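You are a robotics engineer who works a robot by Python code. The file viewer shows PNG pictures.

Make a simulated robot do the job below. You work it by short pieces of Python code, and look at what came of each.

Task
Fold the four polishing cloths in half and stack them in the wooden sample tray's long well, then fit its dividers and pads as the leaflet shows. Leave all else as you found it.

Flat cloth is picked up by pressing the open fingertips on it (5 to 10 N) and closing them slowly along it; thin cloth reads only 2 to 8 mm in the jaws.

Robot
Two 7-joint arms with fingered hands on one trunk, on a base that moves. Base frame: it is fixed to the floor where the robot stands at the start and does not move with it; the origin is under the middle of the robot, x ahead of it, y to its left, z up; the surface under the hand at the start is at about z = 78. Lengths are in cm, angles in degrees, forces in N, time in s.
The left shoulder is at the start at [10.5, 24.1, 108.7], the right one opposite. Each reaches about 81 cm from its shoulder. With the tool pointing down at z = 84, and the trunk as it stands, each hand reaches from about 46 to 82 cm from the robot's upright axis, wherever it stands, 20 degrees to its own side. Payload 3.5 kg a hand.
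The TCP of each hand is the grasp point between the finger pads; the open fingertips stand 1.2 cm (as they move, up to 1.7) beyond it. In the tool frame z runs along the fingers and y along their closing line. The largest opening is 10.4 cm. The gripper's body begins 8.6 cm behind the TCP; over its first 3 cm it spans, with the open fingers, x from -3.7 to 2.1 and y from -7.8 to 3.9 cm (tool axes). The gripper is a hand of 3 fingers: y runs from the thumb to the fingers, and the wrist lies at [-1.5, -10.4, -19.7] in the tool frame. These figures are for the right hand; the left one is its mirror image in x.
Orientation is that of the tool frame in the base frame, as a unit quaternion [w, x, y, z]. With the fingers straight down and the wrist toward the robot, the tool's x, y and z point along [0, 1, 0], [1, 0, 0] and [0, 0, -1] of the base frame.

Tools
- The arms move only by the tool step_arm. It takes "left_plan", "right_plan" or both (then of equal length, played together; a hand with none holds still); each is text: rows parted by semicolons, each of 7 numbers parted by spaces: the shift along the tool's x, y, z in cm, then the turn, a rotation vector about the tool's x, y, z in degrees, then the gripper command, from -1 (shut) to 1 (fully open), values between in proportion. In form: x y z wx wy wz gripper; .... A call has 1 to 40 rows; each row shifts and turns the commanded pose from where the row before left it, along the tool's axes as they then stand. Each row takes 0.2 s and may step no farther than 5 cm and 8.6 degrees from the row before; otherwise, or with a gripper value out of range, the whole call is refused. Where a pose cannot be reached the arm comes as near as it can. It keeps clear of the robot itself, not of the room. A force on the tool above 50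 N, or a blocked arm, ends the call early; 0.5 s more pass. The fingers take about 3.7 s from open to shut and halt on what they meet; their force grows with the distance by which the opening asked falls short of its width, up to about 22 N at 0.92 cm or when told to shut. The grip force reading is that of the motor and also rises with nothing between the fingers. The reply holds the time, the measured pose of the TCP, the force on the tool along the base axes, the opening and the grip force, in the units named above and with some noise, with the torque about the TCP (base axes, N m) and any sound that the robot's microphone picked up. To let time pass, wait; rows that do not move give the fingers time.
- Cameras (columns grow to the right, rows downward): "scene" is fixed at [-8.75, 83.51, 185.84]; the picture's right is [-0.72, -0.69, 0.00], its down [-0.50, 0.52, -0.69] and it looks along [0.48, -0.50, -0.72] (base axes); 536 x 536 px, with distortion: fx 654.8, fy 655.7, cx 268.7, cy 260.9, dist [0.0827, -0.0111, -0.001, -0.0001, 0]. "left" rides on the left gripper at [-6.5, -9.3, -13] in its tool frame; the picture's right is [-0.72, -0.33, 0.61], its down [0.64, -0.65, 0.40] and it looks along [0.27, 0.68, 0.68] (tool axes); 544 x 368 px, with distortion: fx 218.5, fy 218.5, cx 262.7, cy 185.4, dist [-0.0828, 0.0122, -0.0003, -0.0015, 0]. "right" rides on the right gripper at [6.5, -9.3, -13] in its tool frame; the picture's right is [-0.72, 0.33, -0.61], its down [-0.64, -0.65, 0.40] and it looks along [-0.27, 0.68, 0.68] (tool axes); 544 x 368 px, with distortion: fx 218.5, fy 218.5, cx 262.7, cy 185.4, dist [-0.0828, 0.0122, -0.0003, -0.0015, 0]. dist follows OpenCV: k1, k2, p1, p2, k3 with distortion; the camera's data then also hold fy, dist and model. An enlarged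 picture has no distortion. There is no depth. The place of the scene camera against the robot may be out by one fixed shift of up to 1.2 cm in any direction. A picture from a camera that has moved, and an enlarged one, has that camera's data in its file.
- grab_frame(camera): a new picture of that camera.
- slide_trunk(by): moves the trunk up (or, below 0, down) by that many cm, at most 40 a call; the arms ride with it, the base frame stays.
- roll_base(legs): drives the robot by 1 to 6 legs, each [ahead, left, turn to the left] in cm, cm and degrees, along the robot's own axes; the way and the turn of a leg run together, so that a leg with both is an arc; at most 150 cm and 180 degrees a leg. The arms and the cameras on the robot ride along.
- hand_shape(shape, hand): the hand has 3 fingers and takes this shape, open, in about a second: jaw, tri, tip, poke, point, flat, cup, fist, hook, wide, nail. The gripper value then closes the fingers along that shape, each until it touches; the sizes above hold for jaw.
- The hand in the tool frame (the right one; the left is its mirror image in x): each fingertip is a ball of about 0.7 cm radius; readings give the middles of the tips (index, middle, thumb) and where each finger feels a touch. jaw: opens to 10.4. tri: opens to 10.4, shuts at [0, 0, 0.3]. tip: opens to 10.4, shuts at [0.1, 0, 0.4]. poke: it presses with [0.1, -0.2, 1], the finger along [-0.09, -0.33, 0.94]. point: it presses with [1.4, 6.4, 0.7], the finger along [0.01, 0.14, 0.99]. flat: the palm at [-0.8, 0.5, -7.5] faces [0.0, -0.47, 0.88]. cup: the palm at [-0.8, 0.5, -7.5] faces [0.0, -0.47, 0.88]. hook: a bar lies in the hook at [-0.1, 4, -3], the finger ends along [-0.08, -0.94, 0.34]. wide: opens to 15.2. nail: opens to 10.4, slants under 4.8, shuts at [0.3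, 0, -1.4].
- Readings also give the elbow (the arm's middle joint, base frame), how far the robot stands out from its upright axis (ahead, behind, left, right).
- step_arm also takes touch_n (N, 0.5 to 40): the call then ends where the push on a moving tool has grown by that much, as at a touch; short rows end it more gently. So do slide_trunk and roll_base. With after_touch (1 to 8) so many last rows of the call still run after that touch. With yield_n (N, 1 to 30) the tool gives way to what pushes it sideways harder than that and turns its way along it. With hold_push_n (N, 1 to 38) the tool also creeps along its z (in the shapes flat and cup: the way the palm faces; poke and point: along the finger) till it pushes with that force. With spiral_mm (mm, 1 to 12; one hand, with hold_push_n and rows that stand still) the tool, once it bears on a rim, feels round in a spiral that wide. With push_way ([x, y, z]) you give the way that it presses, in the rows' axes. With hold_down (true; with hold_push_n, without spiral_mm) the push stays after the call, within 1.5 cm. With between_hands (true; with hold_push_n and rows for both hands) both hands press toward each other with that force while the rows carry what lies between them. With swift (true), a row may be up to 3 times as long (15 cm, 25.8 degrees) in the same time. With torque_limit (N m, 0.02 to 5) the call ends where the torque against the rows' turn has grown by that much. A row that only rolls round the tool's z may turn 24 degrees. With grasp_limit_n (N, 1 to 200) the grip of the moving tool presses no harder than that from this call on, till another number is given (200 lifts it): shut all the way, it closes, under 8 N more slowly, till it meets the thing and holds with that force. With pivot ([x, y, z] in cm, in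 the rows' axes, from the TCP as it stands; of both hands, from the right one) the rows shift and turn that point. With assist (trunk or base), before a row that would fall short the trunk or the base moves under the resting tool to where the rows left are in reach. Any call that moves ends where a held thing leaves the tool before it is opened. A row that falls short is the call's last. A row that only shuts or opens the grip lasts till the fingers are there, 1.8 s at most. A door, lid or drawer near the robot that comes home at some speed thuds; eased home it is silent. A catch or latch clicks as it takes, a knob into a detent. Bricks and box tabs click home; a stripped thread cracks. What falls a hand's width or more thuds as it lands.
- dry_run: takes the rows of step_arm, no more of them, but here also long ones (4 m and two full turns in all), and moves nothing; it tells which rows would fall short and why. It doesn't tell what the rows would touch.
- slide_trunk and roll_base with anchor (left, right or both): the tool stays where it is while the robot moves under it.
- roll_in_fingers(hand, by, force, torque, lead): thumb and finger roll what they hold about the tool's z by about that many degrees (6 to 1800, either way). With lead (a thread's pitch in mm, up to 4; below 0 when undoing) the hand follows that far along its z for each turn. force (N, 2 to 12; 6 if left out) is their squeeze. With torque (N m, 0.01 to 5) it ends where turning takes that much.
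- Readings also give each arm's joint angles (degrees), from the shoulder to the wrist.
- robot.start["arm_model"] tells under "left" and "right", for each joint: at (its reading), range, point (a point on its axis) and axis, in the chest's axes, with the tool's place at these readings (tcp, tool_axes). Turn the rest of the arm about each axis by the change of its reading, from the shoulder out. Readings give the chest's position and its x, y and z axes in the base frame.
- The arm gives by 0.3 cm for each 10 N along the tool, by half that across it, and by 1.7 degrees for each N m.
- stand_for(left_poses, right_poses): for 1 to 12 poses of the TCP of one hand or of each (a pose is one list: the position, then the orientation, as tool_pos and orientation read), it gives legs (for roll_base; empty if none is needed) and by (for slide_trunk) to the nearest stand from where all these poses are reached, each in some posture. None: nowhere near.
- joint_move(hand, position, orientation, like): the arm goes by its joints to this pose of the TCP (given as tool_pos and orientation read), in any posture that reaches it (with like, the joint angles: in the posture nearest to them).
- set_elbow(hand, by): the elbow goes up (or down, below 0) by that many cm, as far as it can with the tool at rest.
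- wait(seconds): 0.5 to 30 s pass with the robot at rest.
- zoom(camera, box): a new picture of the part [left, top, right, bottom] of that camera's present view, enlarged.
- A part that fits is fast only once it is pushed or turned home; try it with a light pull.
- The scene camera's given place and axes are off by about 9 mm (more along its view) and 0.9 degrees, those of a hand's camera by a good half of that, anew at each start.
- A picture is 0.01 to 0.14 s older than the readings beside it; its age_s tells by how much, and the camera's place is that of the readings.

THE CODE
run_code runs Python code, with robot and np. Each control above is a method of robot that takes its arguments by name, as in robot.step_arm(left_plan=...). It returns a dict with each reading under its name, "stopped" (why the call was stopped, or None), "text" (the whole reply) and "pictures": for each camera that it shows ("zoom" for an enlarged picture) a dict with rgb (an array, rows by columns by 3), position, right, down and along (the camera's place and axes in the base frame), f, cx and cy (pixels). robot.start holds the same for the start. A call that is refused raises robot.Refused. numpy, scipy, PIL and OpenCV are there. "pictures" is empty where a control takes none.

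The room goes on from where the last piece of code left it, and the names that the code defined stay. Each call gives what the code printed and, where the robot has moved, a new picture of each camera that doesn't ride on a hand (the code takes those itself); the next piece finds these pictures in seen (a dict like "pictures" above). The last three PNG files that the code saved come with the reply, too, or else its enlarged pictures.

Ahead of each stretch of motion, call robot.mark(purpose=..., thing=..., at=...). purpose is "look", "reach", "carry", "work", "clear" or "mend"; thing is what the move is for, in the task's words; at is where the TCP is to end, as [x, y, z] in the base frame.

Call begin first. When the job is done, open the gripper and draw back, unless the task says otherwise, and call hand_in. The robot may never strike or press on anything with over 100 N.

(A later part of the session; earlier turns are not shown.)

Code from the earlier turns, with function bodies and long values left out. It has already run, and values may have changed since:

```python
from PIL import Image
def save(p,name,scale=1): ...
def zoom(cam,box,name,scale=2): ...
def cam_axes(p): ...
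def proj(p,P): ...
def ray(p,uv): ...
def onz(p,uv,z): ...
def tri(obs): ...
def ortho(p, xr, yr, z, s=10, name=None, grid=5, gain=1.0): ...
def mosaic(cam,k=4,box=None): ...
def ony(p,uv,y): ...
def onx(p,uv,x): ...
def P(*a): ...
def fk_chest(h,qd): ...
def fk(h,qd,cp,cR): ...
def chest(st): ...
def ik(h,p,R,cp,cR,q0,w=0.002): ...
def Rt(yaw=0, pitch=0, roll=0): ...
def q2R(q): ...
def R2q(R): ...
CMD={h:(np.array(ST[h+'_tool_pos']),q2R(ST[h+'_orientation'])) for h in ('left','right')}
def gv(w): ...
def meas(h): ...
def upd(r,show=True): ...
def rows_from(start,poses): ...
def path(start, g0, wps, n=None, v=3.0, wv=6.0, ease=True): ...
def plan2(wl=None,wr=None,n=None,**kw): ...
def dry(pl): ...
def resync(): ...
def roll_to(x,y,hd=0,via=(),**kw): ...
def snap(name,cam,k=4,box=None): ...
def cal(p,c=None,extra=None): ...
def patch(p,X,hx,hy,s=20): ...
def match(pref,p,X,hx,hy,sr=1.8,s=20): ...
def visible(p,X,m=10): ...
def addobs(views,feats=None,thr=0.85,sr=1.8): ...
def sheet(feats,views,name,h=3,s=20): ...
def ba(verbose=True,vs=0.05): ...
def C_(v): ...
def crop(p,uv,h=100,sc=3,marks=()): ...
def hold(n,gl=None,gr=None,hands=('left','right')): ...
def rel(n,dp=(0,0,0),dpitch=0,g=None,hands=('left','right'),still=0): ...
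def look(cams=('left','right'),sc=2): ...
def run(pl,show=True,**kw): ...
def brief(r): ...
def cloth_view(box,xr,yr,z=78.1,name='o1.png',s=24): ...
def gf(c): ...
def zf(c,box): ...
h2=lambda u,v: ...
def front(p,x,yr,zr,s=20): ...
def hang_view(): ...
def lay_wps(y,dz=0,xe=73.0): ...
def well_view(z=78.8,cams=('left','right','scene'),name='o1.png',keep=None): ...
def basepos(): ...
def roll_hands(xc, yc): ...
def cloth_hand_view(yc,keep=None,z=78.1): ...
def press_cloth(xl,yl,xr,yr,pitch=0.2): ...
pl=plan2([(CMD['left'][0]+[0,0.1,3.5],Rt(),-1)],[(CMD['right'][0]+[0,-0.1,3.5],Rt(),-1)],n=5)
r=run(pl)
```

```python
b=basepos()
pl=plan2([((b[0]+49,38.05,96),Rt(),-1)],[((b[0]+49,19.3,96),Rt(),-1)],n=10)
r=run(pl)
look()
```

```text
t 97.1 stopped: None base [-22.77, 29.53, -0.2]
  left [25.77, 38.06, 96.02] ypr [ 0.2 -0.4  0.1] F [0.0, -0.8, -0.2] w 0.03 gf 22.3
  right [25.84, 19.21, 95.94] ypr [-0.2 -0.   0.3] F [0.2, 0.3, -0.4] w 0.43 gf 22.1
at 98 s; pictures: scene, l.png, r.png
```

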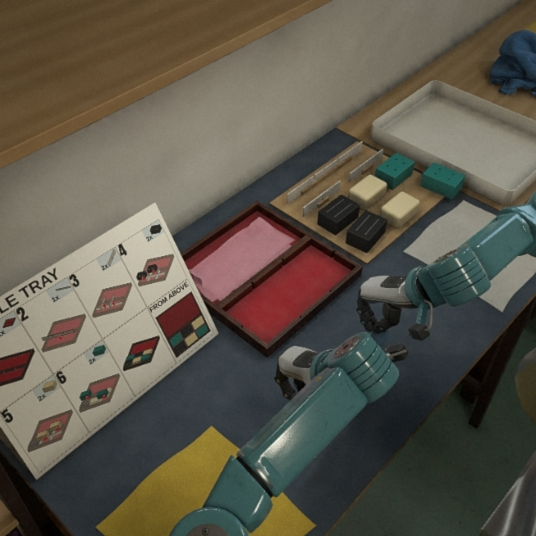

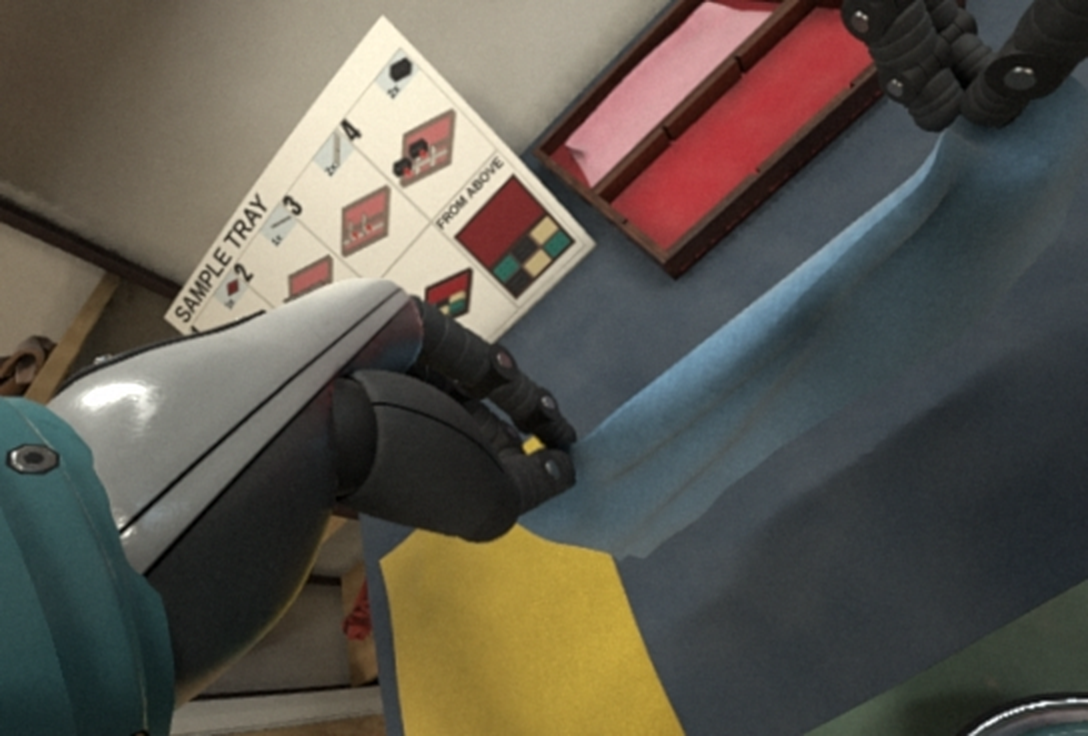

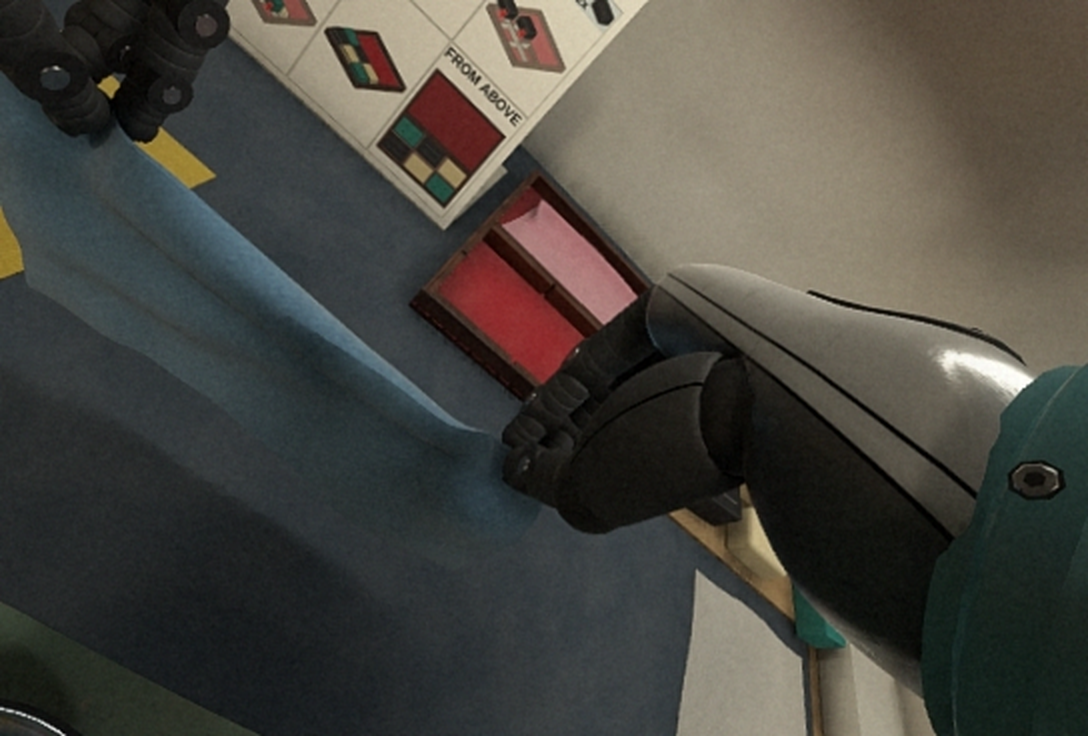

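```python
robot.mark(purpose='carry',thing='blue polishing cloth',at=[72.5,21.6,80.6])
r=roll_hands(45.8,12.2)
pL,pR=gf('left'),gf('right'); pZ=zf('scene',[220,210,400,390])
def sv(p,n,g=1.5,sc=2):
    im=np.clip(255*(p['rgb']/255.)**(1/g),0,255).astype(np.uint8); Image.fromarray(im).resize((im.shape[1]*sc,im.shape[0]*sc),Image.LANCZOS).save(n)
sv(pL,'l.png');sv(pR,'r.png');sv(pZ,'z1.png')
```

```text
t 99.8 stopped: None base [-2.98, 12.35, -0.1]
  left [45.94, 21.71, 95.98] ypr [ 0.3 -0.4  0.1] F [0.2, -0.4, 0.4] w 0.03 gf 21.9
  right [46.09, 2.88, 95.94] ypr [0.2 0.  0.3] F [-0.1, 0.1, -0.1] w 0.43 gf 21.8
at 100 s; pictures: scene, l.png, r.png, z1.png
```

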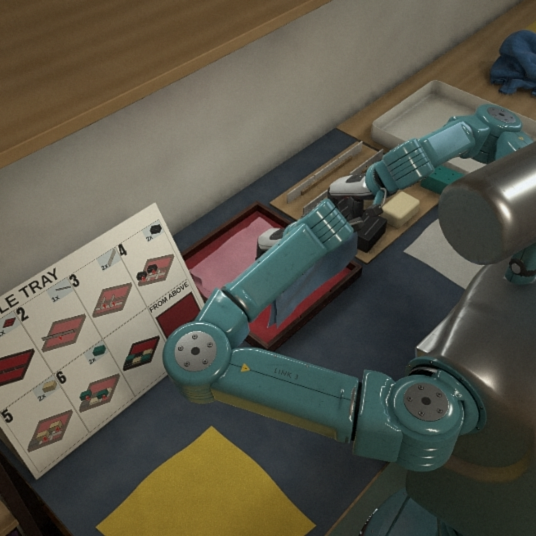

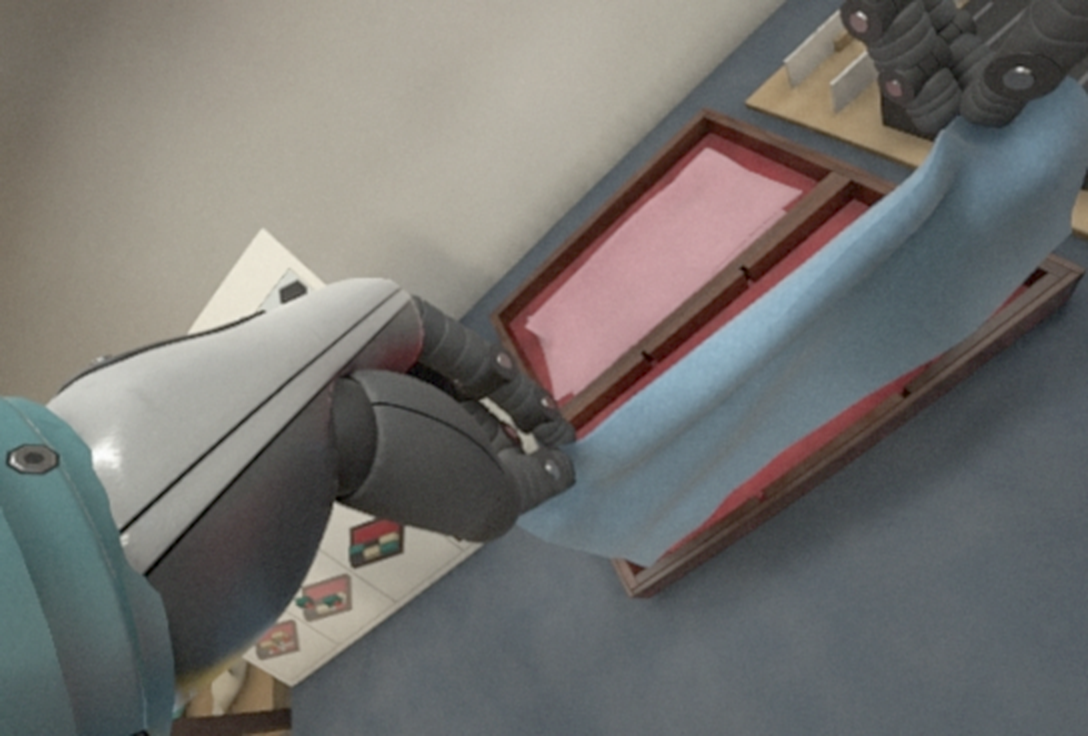

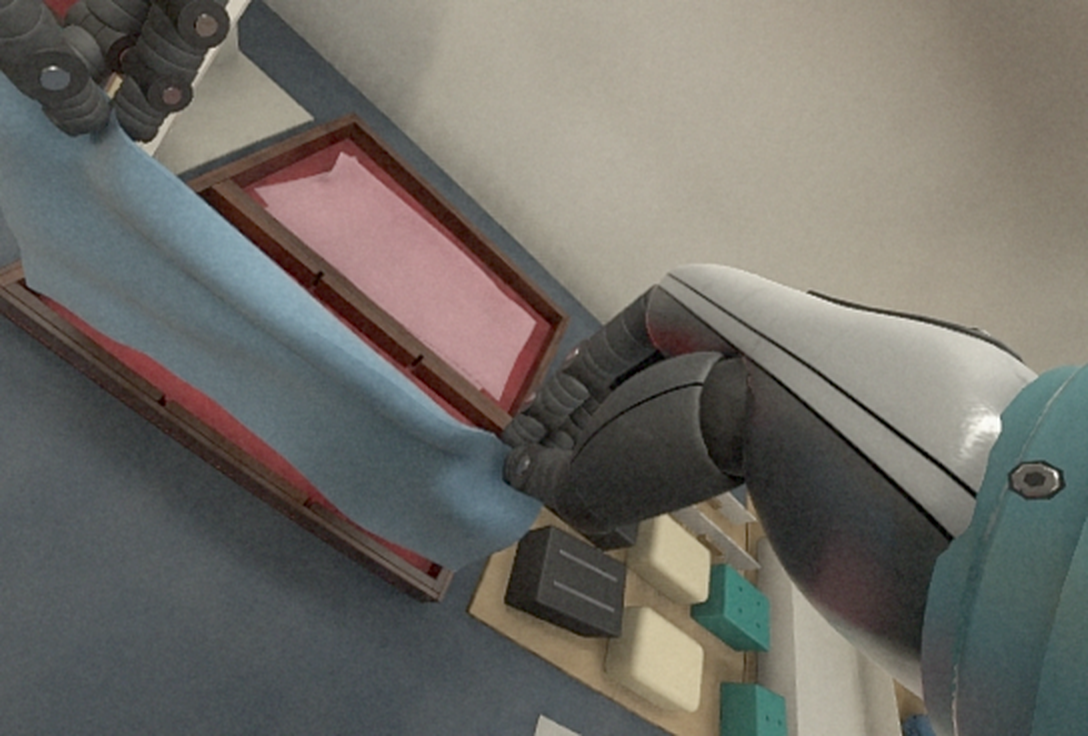

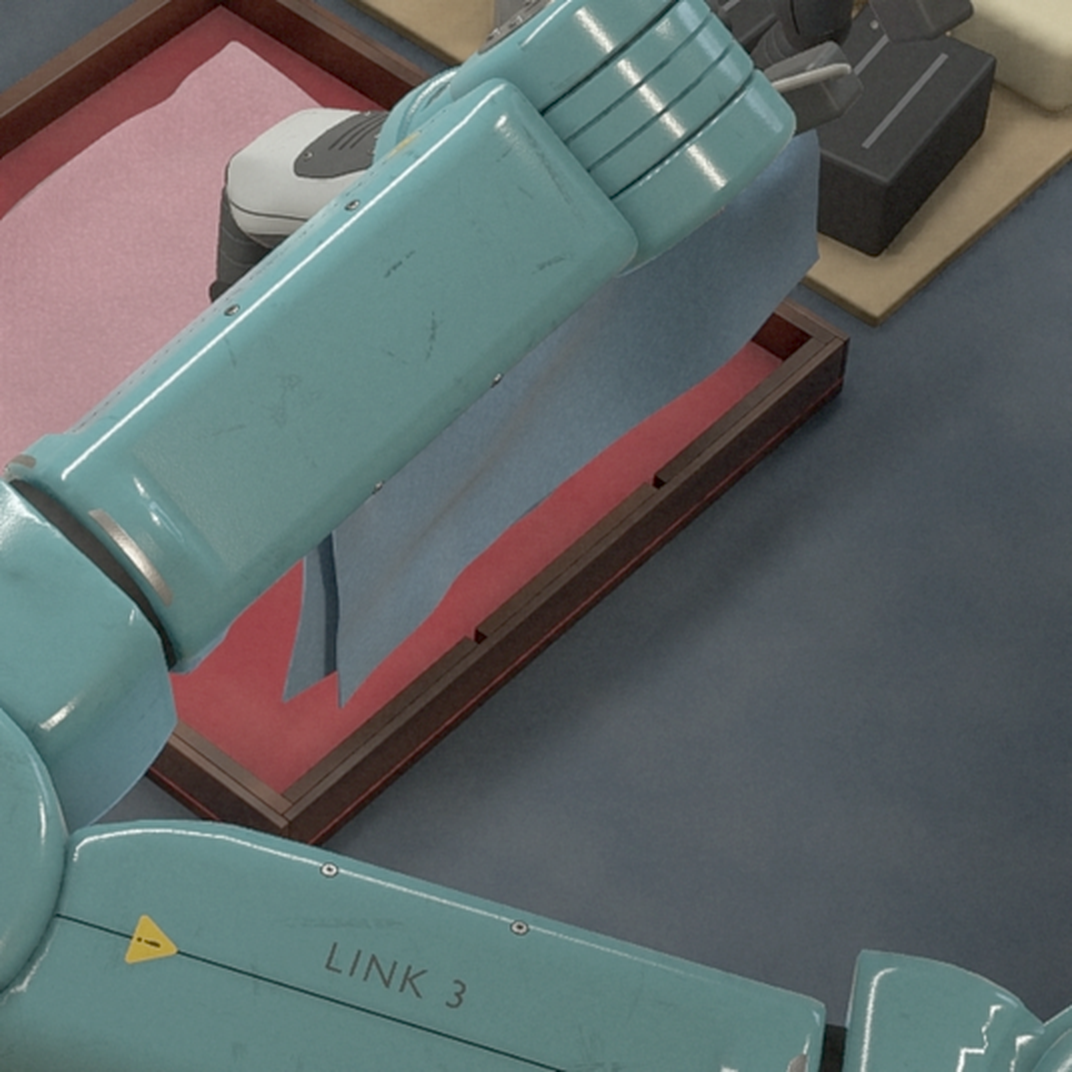

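```python
c={}
c['near right']=tri([(pL,h2(1073,232)),(pR,h2(452,572)),(pZ,h2(819,258))])
c['near left']=tri([(pL,h2(645,567)),(pR,h2(25,283)),(pZ,h2(342,709))])
for k,(X,e) in c.items():
    h='left' if 'left' in k else 'right'; d=X-meas(h)[0]; print(k,X,e,d,np.linalg.norm(d).round(1))
print([ (onz(pZ,h2(285,704),z)-meas('left')[0]) for z in (82,83,84,85)])
print([ (onz(pZ,h2(560,490),z)-meas('left')[0]) for z in (82,83,84,85)])
```

```text
near right [43.79 -0.43 87.18] [0.11, 0.07, 0.05] [-2.3  -3.31 -8.76] 9.6
near left [43.93 23.87 83.99] [0.17, 0.05, 0.15] [ -2.01   2.16 -11.99] 12.3
[array([  0.4 ,   2.12, -13.98]), array([ -0.15,   2.69, -12.98]), array([ -0.7 ,   3.27, -11.98]), array([ -1.25,   3.85, -10.98])]
[array([  0.05, -11.34, -13.98]), array([ -0.5 , -10.63, -12.98]), array([ -1.05,  -9.92, -11.98]), array([ -1.59,  -9.21, -10.98])]
at 100 s; pictures: none, as the robot has not moved
```

```python
pZ2=zf('scene',[285,215,375,305]); sv(pZ2,'z1.png',1.8)
pL2=zf('left',[394,20,544,190]); sv(pL2,'l.png',1.8)
pR2=zf('right',[140,190,300,310]); sv(pR2,'r.png',1.8)
```

```text
at 101 s; pictures: z1.png, l.png, r.png
```

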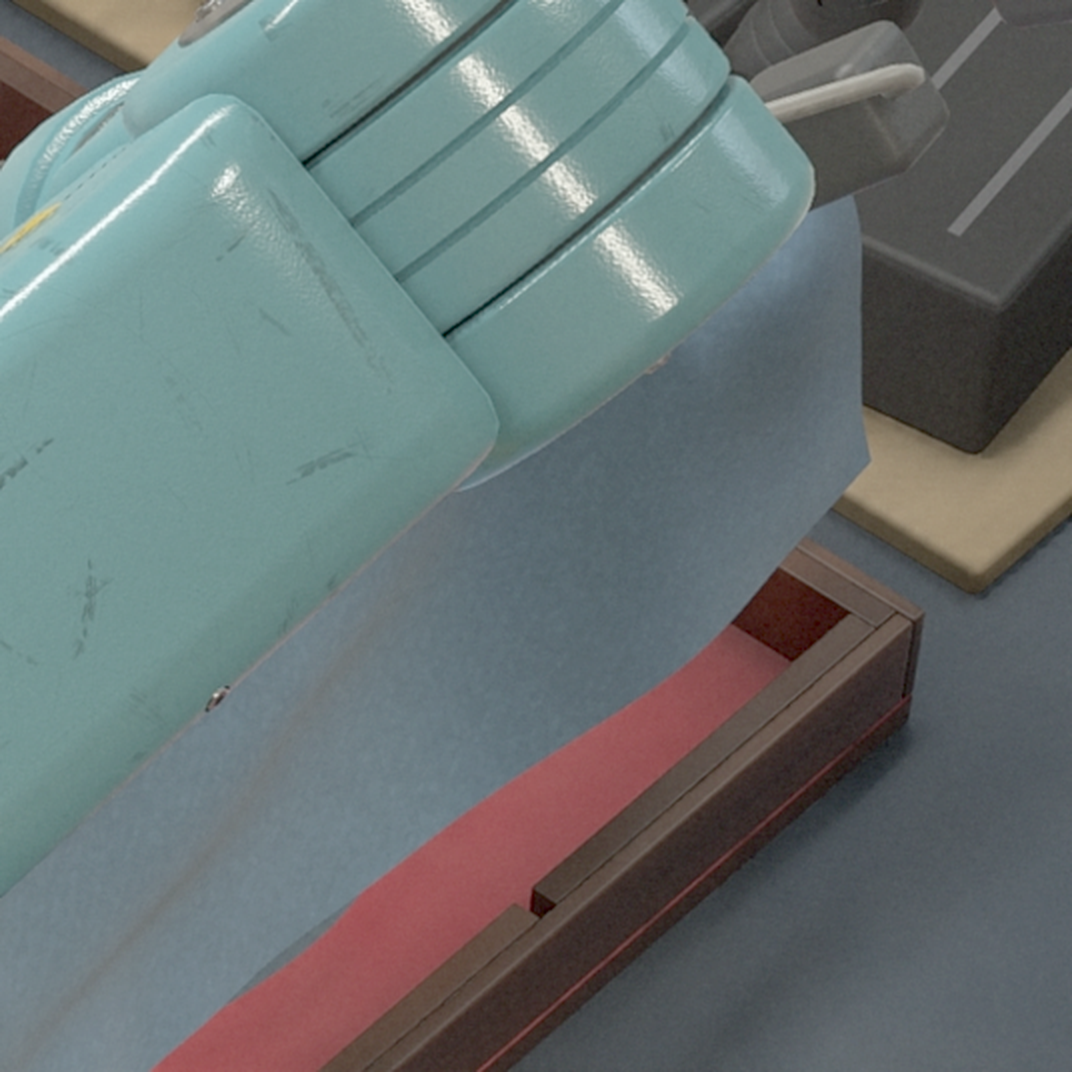

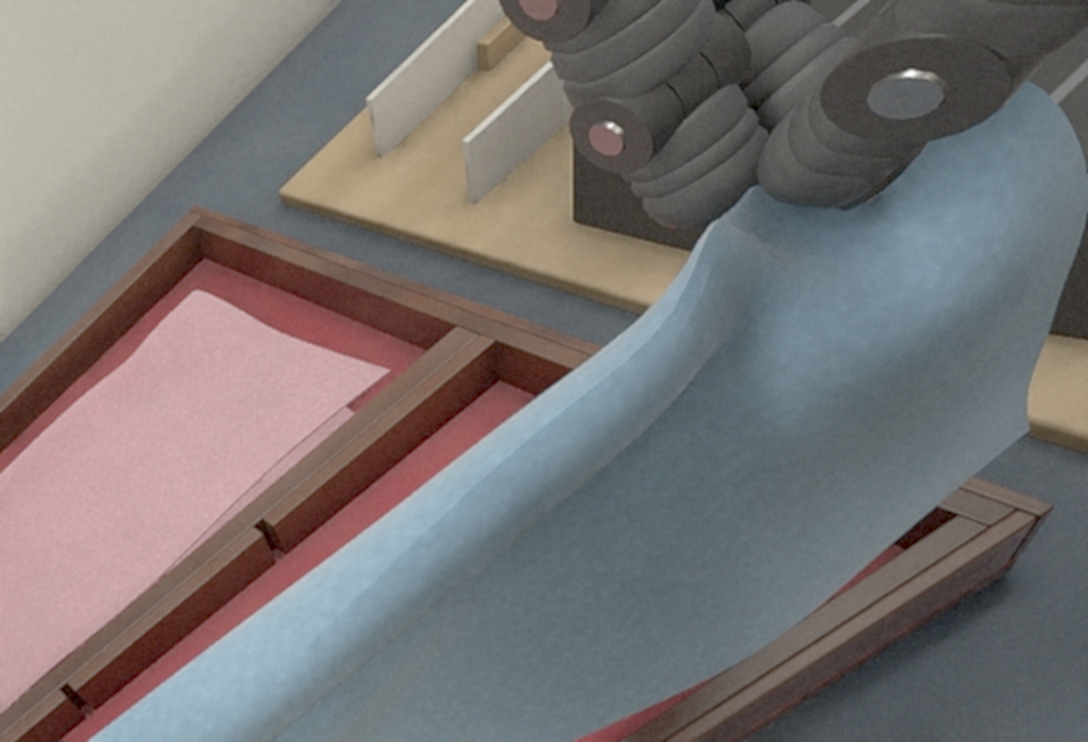

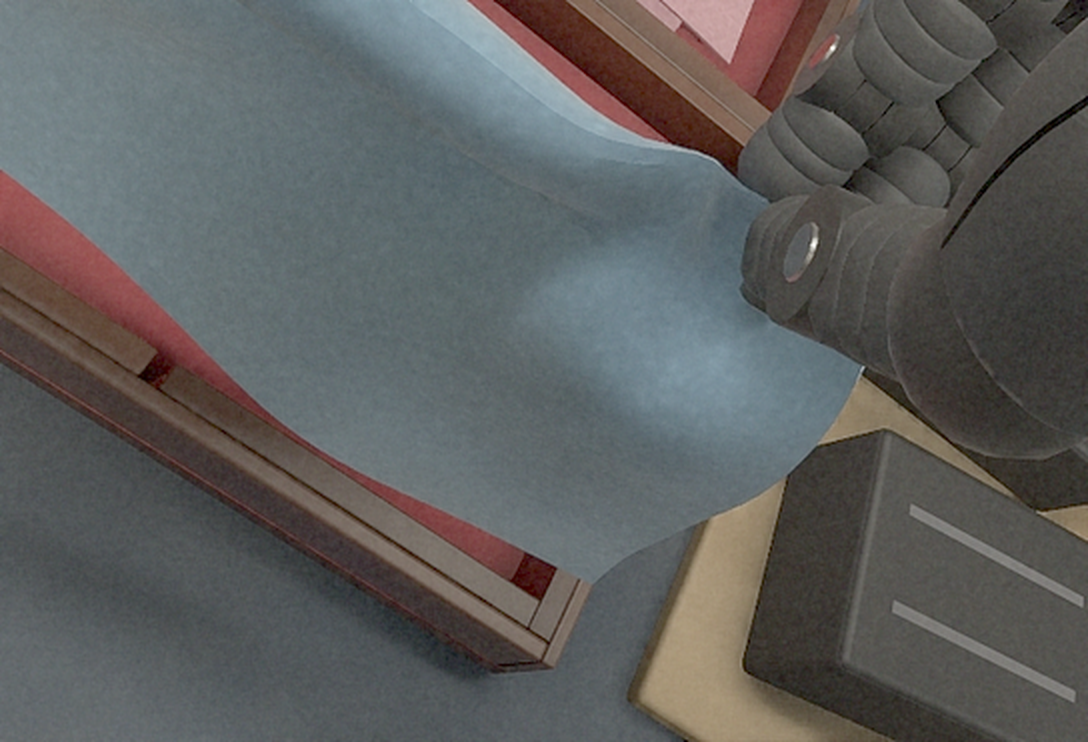

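```python
def lay_wps(y,zs,xe=71.7):
    dz=zs-79.1
    return [((52,y,96.3+dz),Rt(0,0),-1),((58,y,94.9+dz),Rt(0,0),-1),((62,y,91.0+dz),Rt(0,1),-1),((66,y,86.8+dz),Rt(0,2),-1),((69.3,y,83.4+dz),Rt(0,3),-1),((xe,y,81.1+dz),Rt(0,4),-1)]
pl=plan2(lay_wps(21.68,79.1),lay_wps(2.92,79.1),v=1.6)
print(len(pl['left'])); d=dry(pl)
if 'every row' in d['text']:
    r=run(pl); well_view(79.2); look()
```

```text
26
every row is in reach
left fingertips at the last pose, as now bent (base frame): [[72.6, 20.7, 80.8], [72.1, 22.8, 80.9], [71.4, 21.4, 81.0]]
right fingertips at the last pose, as now bent (base frame): [[72.7, 3.2, 80.8], [72.6, 1.8, 80.9], [71.5, 2.7, 81.1]]
t 106.6 stopped: None base [-2.94, 12.32, -0.1]
  left [71.74, 21.63, 81.18] ypr [-0.2  3.8 -0.1] F [-0.1, -0.7, 1.7] w 0.03 gf 22.2
  right [71.67, 2.87, 81.07] ypr [0.  4.1 0. ] F [-0.3, 0.2, 1.0] w 0.43 gf 21.8
at 107 s; pictures: scene, o1.png, l.png, r.png
```

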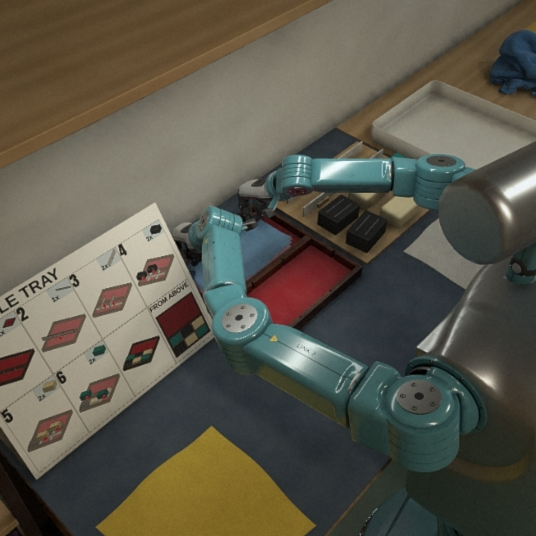

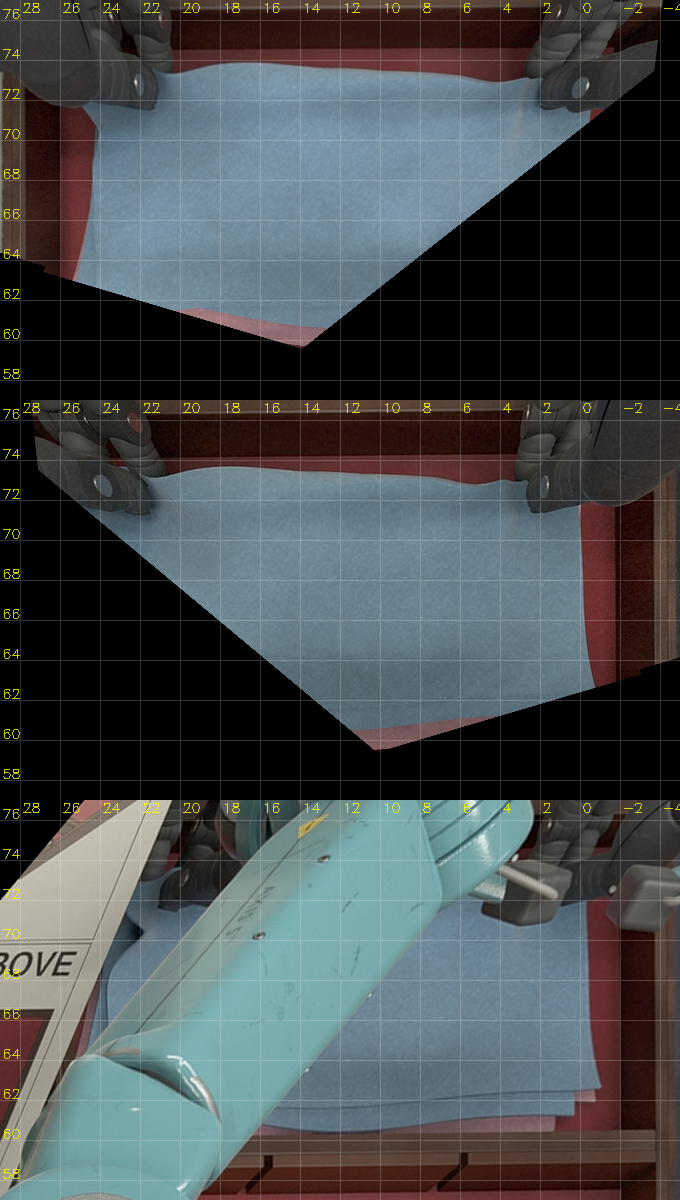

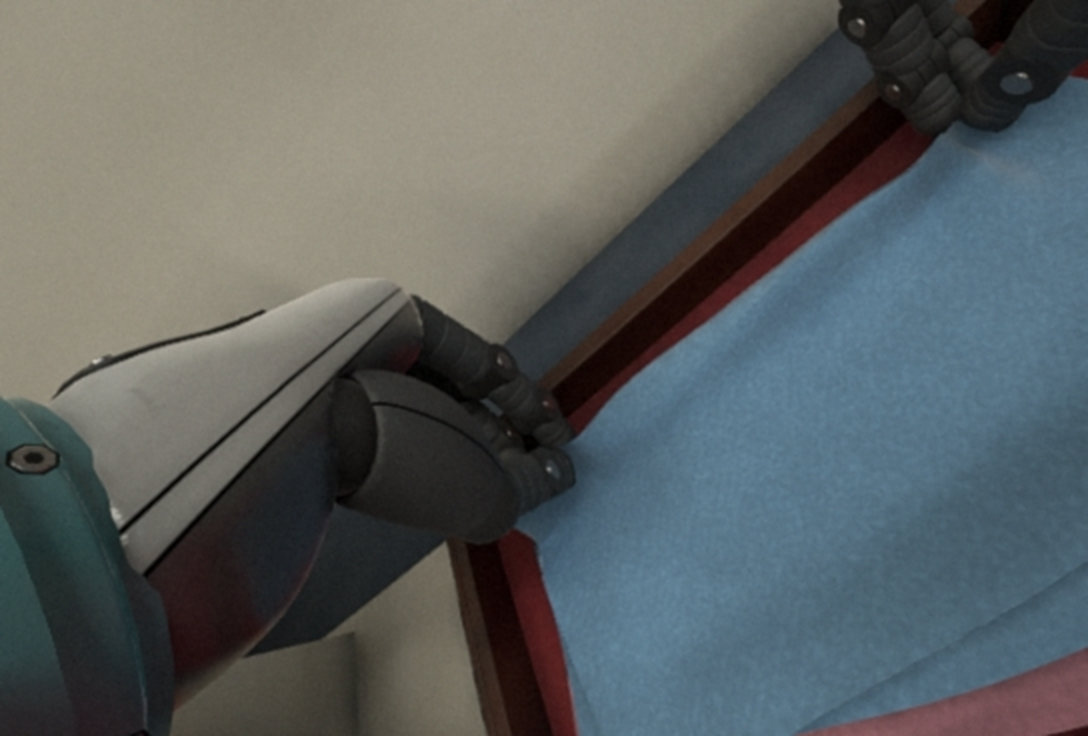

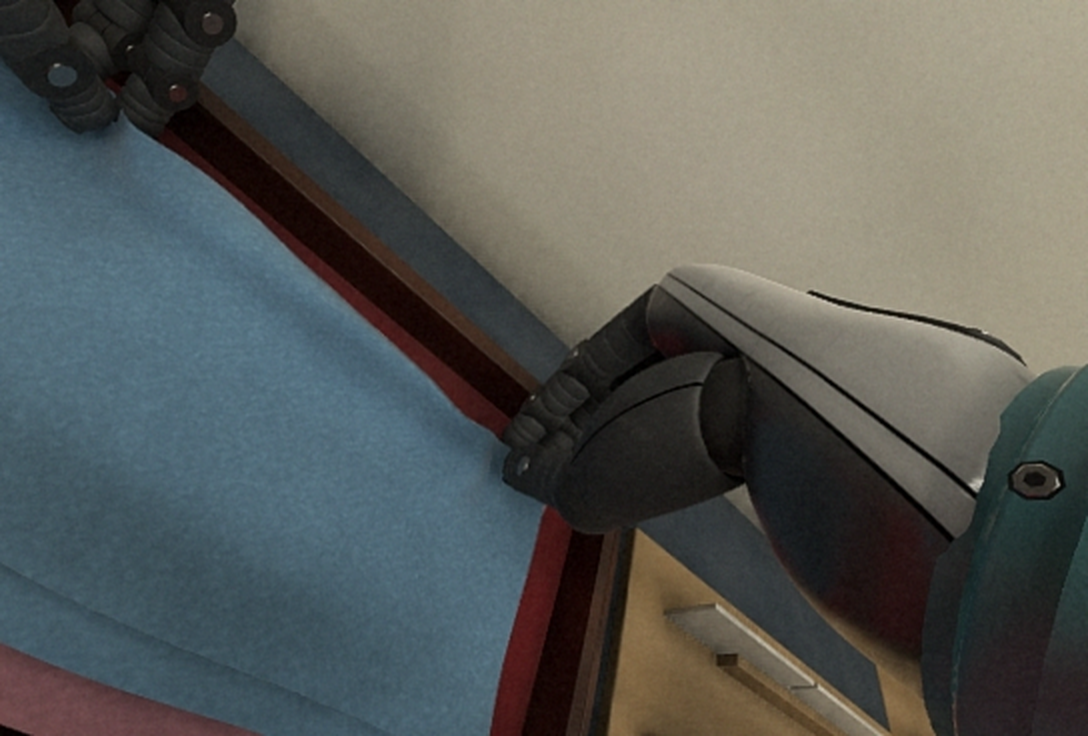

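```python
def release_back(zr=87,g=4.2):
    b=basepos(); W={}
    for h,sg in(('left',1),('right',-1)):
        p,R=CMD[h]
        W[h]=[(p+[-0.1,0,0.15],R,gv(1.0)),(p+[-0.3,0,0.5],R,gv(2.0)),(p+[-0.6,0,2.0],R,gv(3.0)),(p+[-3,0,5.5],R,gv(g)),(np.array([b[0]+47,b[1]+sg*9.4,zr]),Rt(),gv(g))]
    first={h:[w for w in (W[h][0],W[h][0],W[h][1],W[h][1],W[h][2])] for h in W}
    rest={h:path((W[h][2][0],W[h][2][1]),W[h][2][2],W[h][3:],n=11) for h in W}
    return run({h:first[h]+rest[h] for h in W})
robot.mark(purpose='clear',thing='blue polishing cloth',at=[44,21.7,87])
r=release_back()
well_view(79.3,cams=('scene','left')); look(('left',))
```

```text
t 110.2 stopped: None base [-2.94, 12.32, -0.1]
  left [43.96, 22.13, 87.01] ypr [ 0.1  0.1 -0.2] F [-0.1, -0.3, 0.2] w 3.93 gf 0.1
  right [43.95, 3.24, 87.0] ypr [-0.2  0.2 -0.2] F [0.3, 0.2, -0.3] w 4.03 gf 0.1
at 110 s; pictures: scene, o1.png, l.png
```

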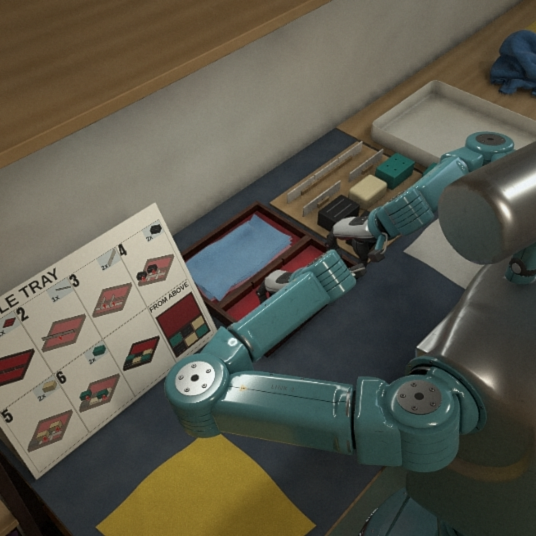

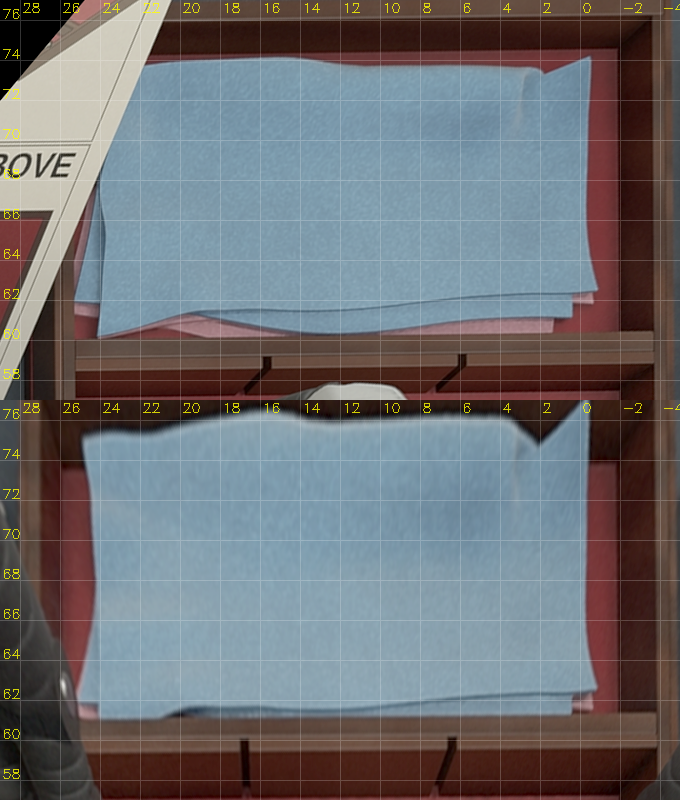

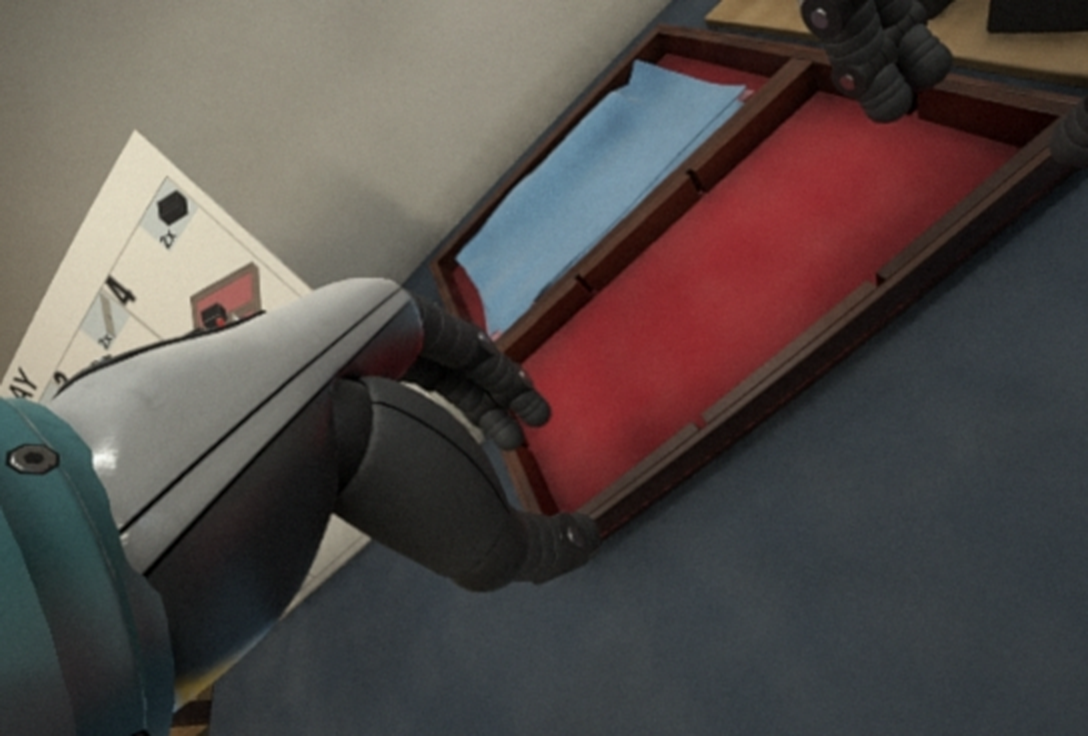

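```python
robot.mark(purpose='reach',thing='yellow polishing cloth',at=[28.6,67,79.2])
r=roll_hands(28.4,55.5)
cloth_hand_view(57.6); look(('left',))
```

```text
t 113.2 stopped: None base [-18.41, 55.24, 0.3]
  left [28.43, 64.66, 87.0] ypr [ 0.5 -0.  -0.2] F [-0.3, 0.1, 0.1] w 3.93 gf 0.1
  right [28.56, 45.81, 87.01] ypr [ 0.3  0.1 -0.2] F [-0.1, 0.1, 0.2] w 4.03 gf 0.0
at 113 s; pictures: scene, o1.png, l.png
```

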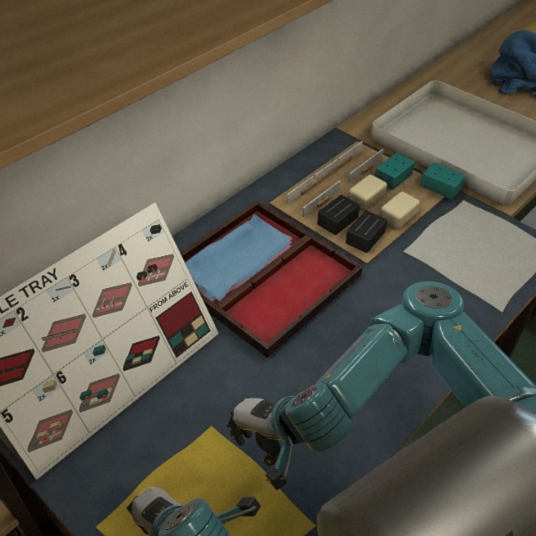

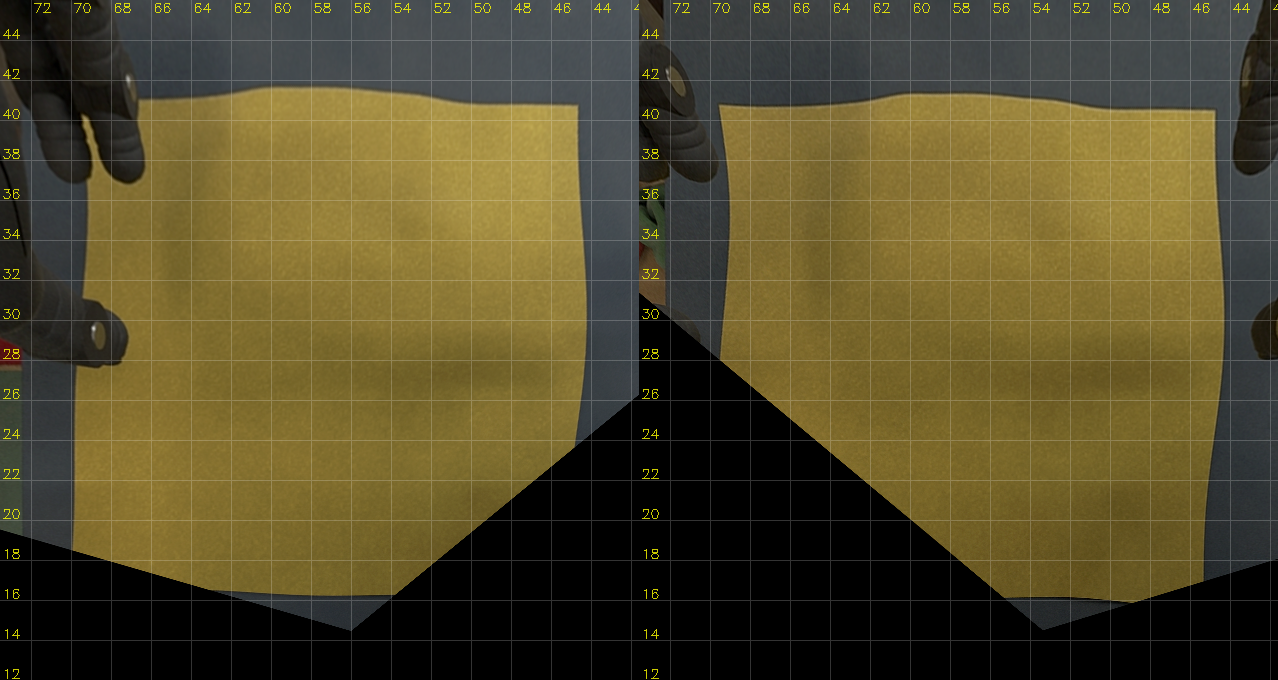

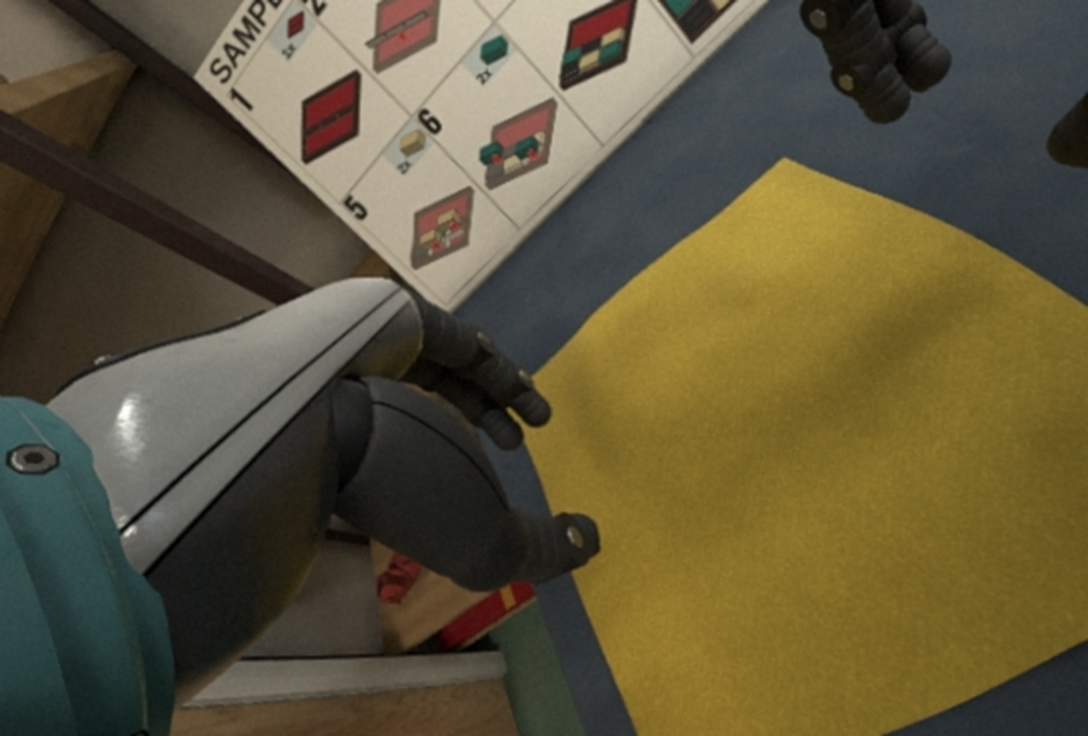

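```python
def press_cloth(xl,yl,xr,yr,pl_=0.2,pr_=0.0):
    g=gv(4.25)
    pl=plan2([((xl,yl,82),Rt(0,pl_),g),((xl,yl,79.5),Rt(0,pl_),g)],[((xr,yr,82),Rt(0,pr_),g),((xr,yr,79.5),Rt(0,pr_),g)],n=7)
    run(pl,False)
    r=run(hold(3),hold_push_n=8)
    for h in('left','right'): print(r[h+'_ft_torque'],r[h+'_fingertips'])
press_cloth(29.0,66.45,28.7,47.6)
robot.mark(purpose='work',thing='yellow polishing cloth',at=[29,66.45,79.2])
r=run(rel(5,g=gv(2.7)),hold_push_n=8)
for h in('left','right'): print(r[h+'_ft_torque'],r[h+'_fingertips'])
cloth_hand_view(57); look()
```

```text
t 116.3 stopped: None base [-18.42, 55.27, 0.3]
  left [29.07, 66.46, 79.29] ypr [ 0.   0.2 -0.2] F [-1.3, 1.2, 10.4] w 4.19 gf 0.1
  right [28.72, 47.66, 79.2] ypr [ 0.  -0.   0.2] F [-0.2, -1.1, 10.0] w 4.26 gf 0.2
   left_mean force : [-0.64, 0.53, 6.89]
   right_mean force : [-0.27, -0.65, 6.24]
[0.06, 0.05, 0.03] [[-0.61, 2.69, 0.4], [1.02, 2.82, 0.26], [0.19, -2.87, 0.26]]
[-0.06, 0.11, 0.0] [[0.64, 2.74, 0.41], [-1.0, 2.79, 0.32], [-0.14, -2.85, 0.27]]
t 117.8 stopped: stopped in row 3 (left hand): the held thing left the tool; the commanded pose is now the measured one base [-18.42, 55.27, 0.3]
  left [29.3, 66.5, 79.35] ypr [ 0.   0.8 -0.2] F [0.9, 1.1, 3.3] w 3.23 gf 0.1
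  right [28.98, 47.64, 79.25] ypr [ 0.   0.7 -0.1] F [1.2, -0.6, 3.1] w 3.3 gf 0.0
   left_mean force : [0.76, -0.1, 6.79]
   right_mean force : [0.99, -0.08, 5.89]
   stopped in row 3 (left hand) : the held thing left the tool; the commanded pose is now the measured one
[0.09, -0.13, 0.06] [[-0.55, 2.3, 0.48], [1.12, 2.39, 0.4], [0.02, -2.49, 0.32]]
[-0.1, -0.06, -0.06] [[0.66, 2.4, 0.41], [-1.1, 2.26, 0.43], [-0.05, -2.36, 0.26]]
at 118 s; pictures: scene, o1.png, l.png, r.png
```

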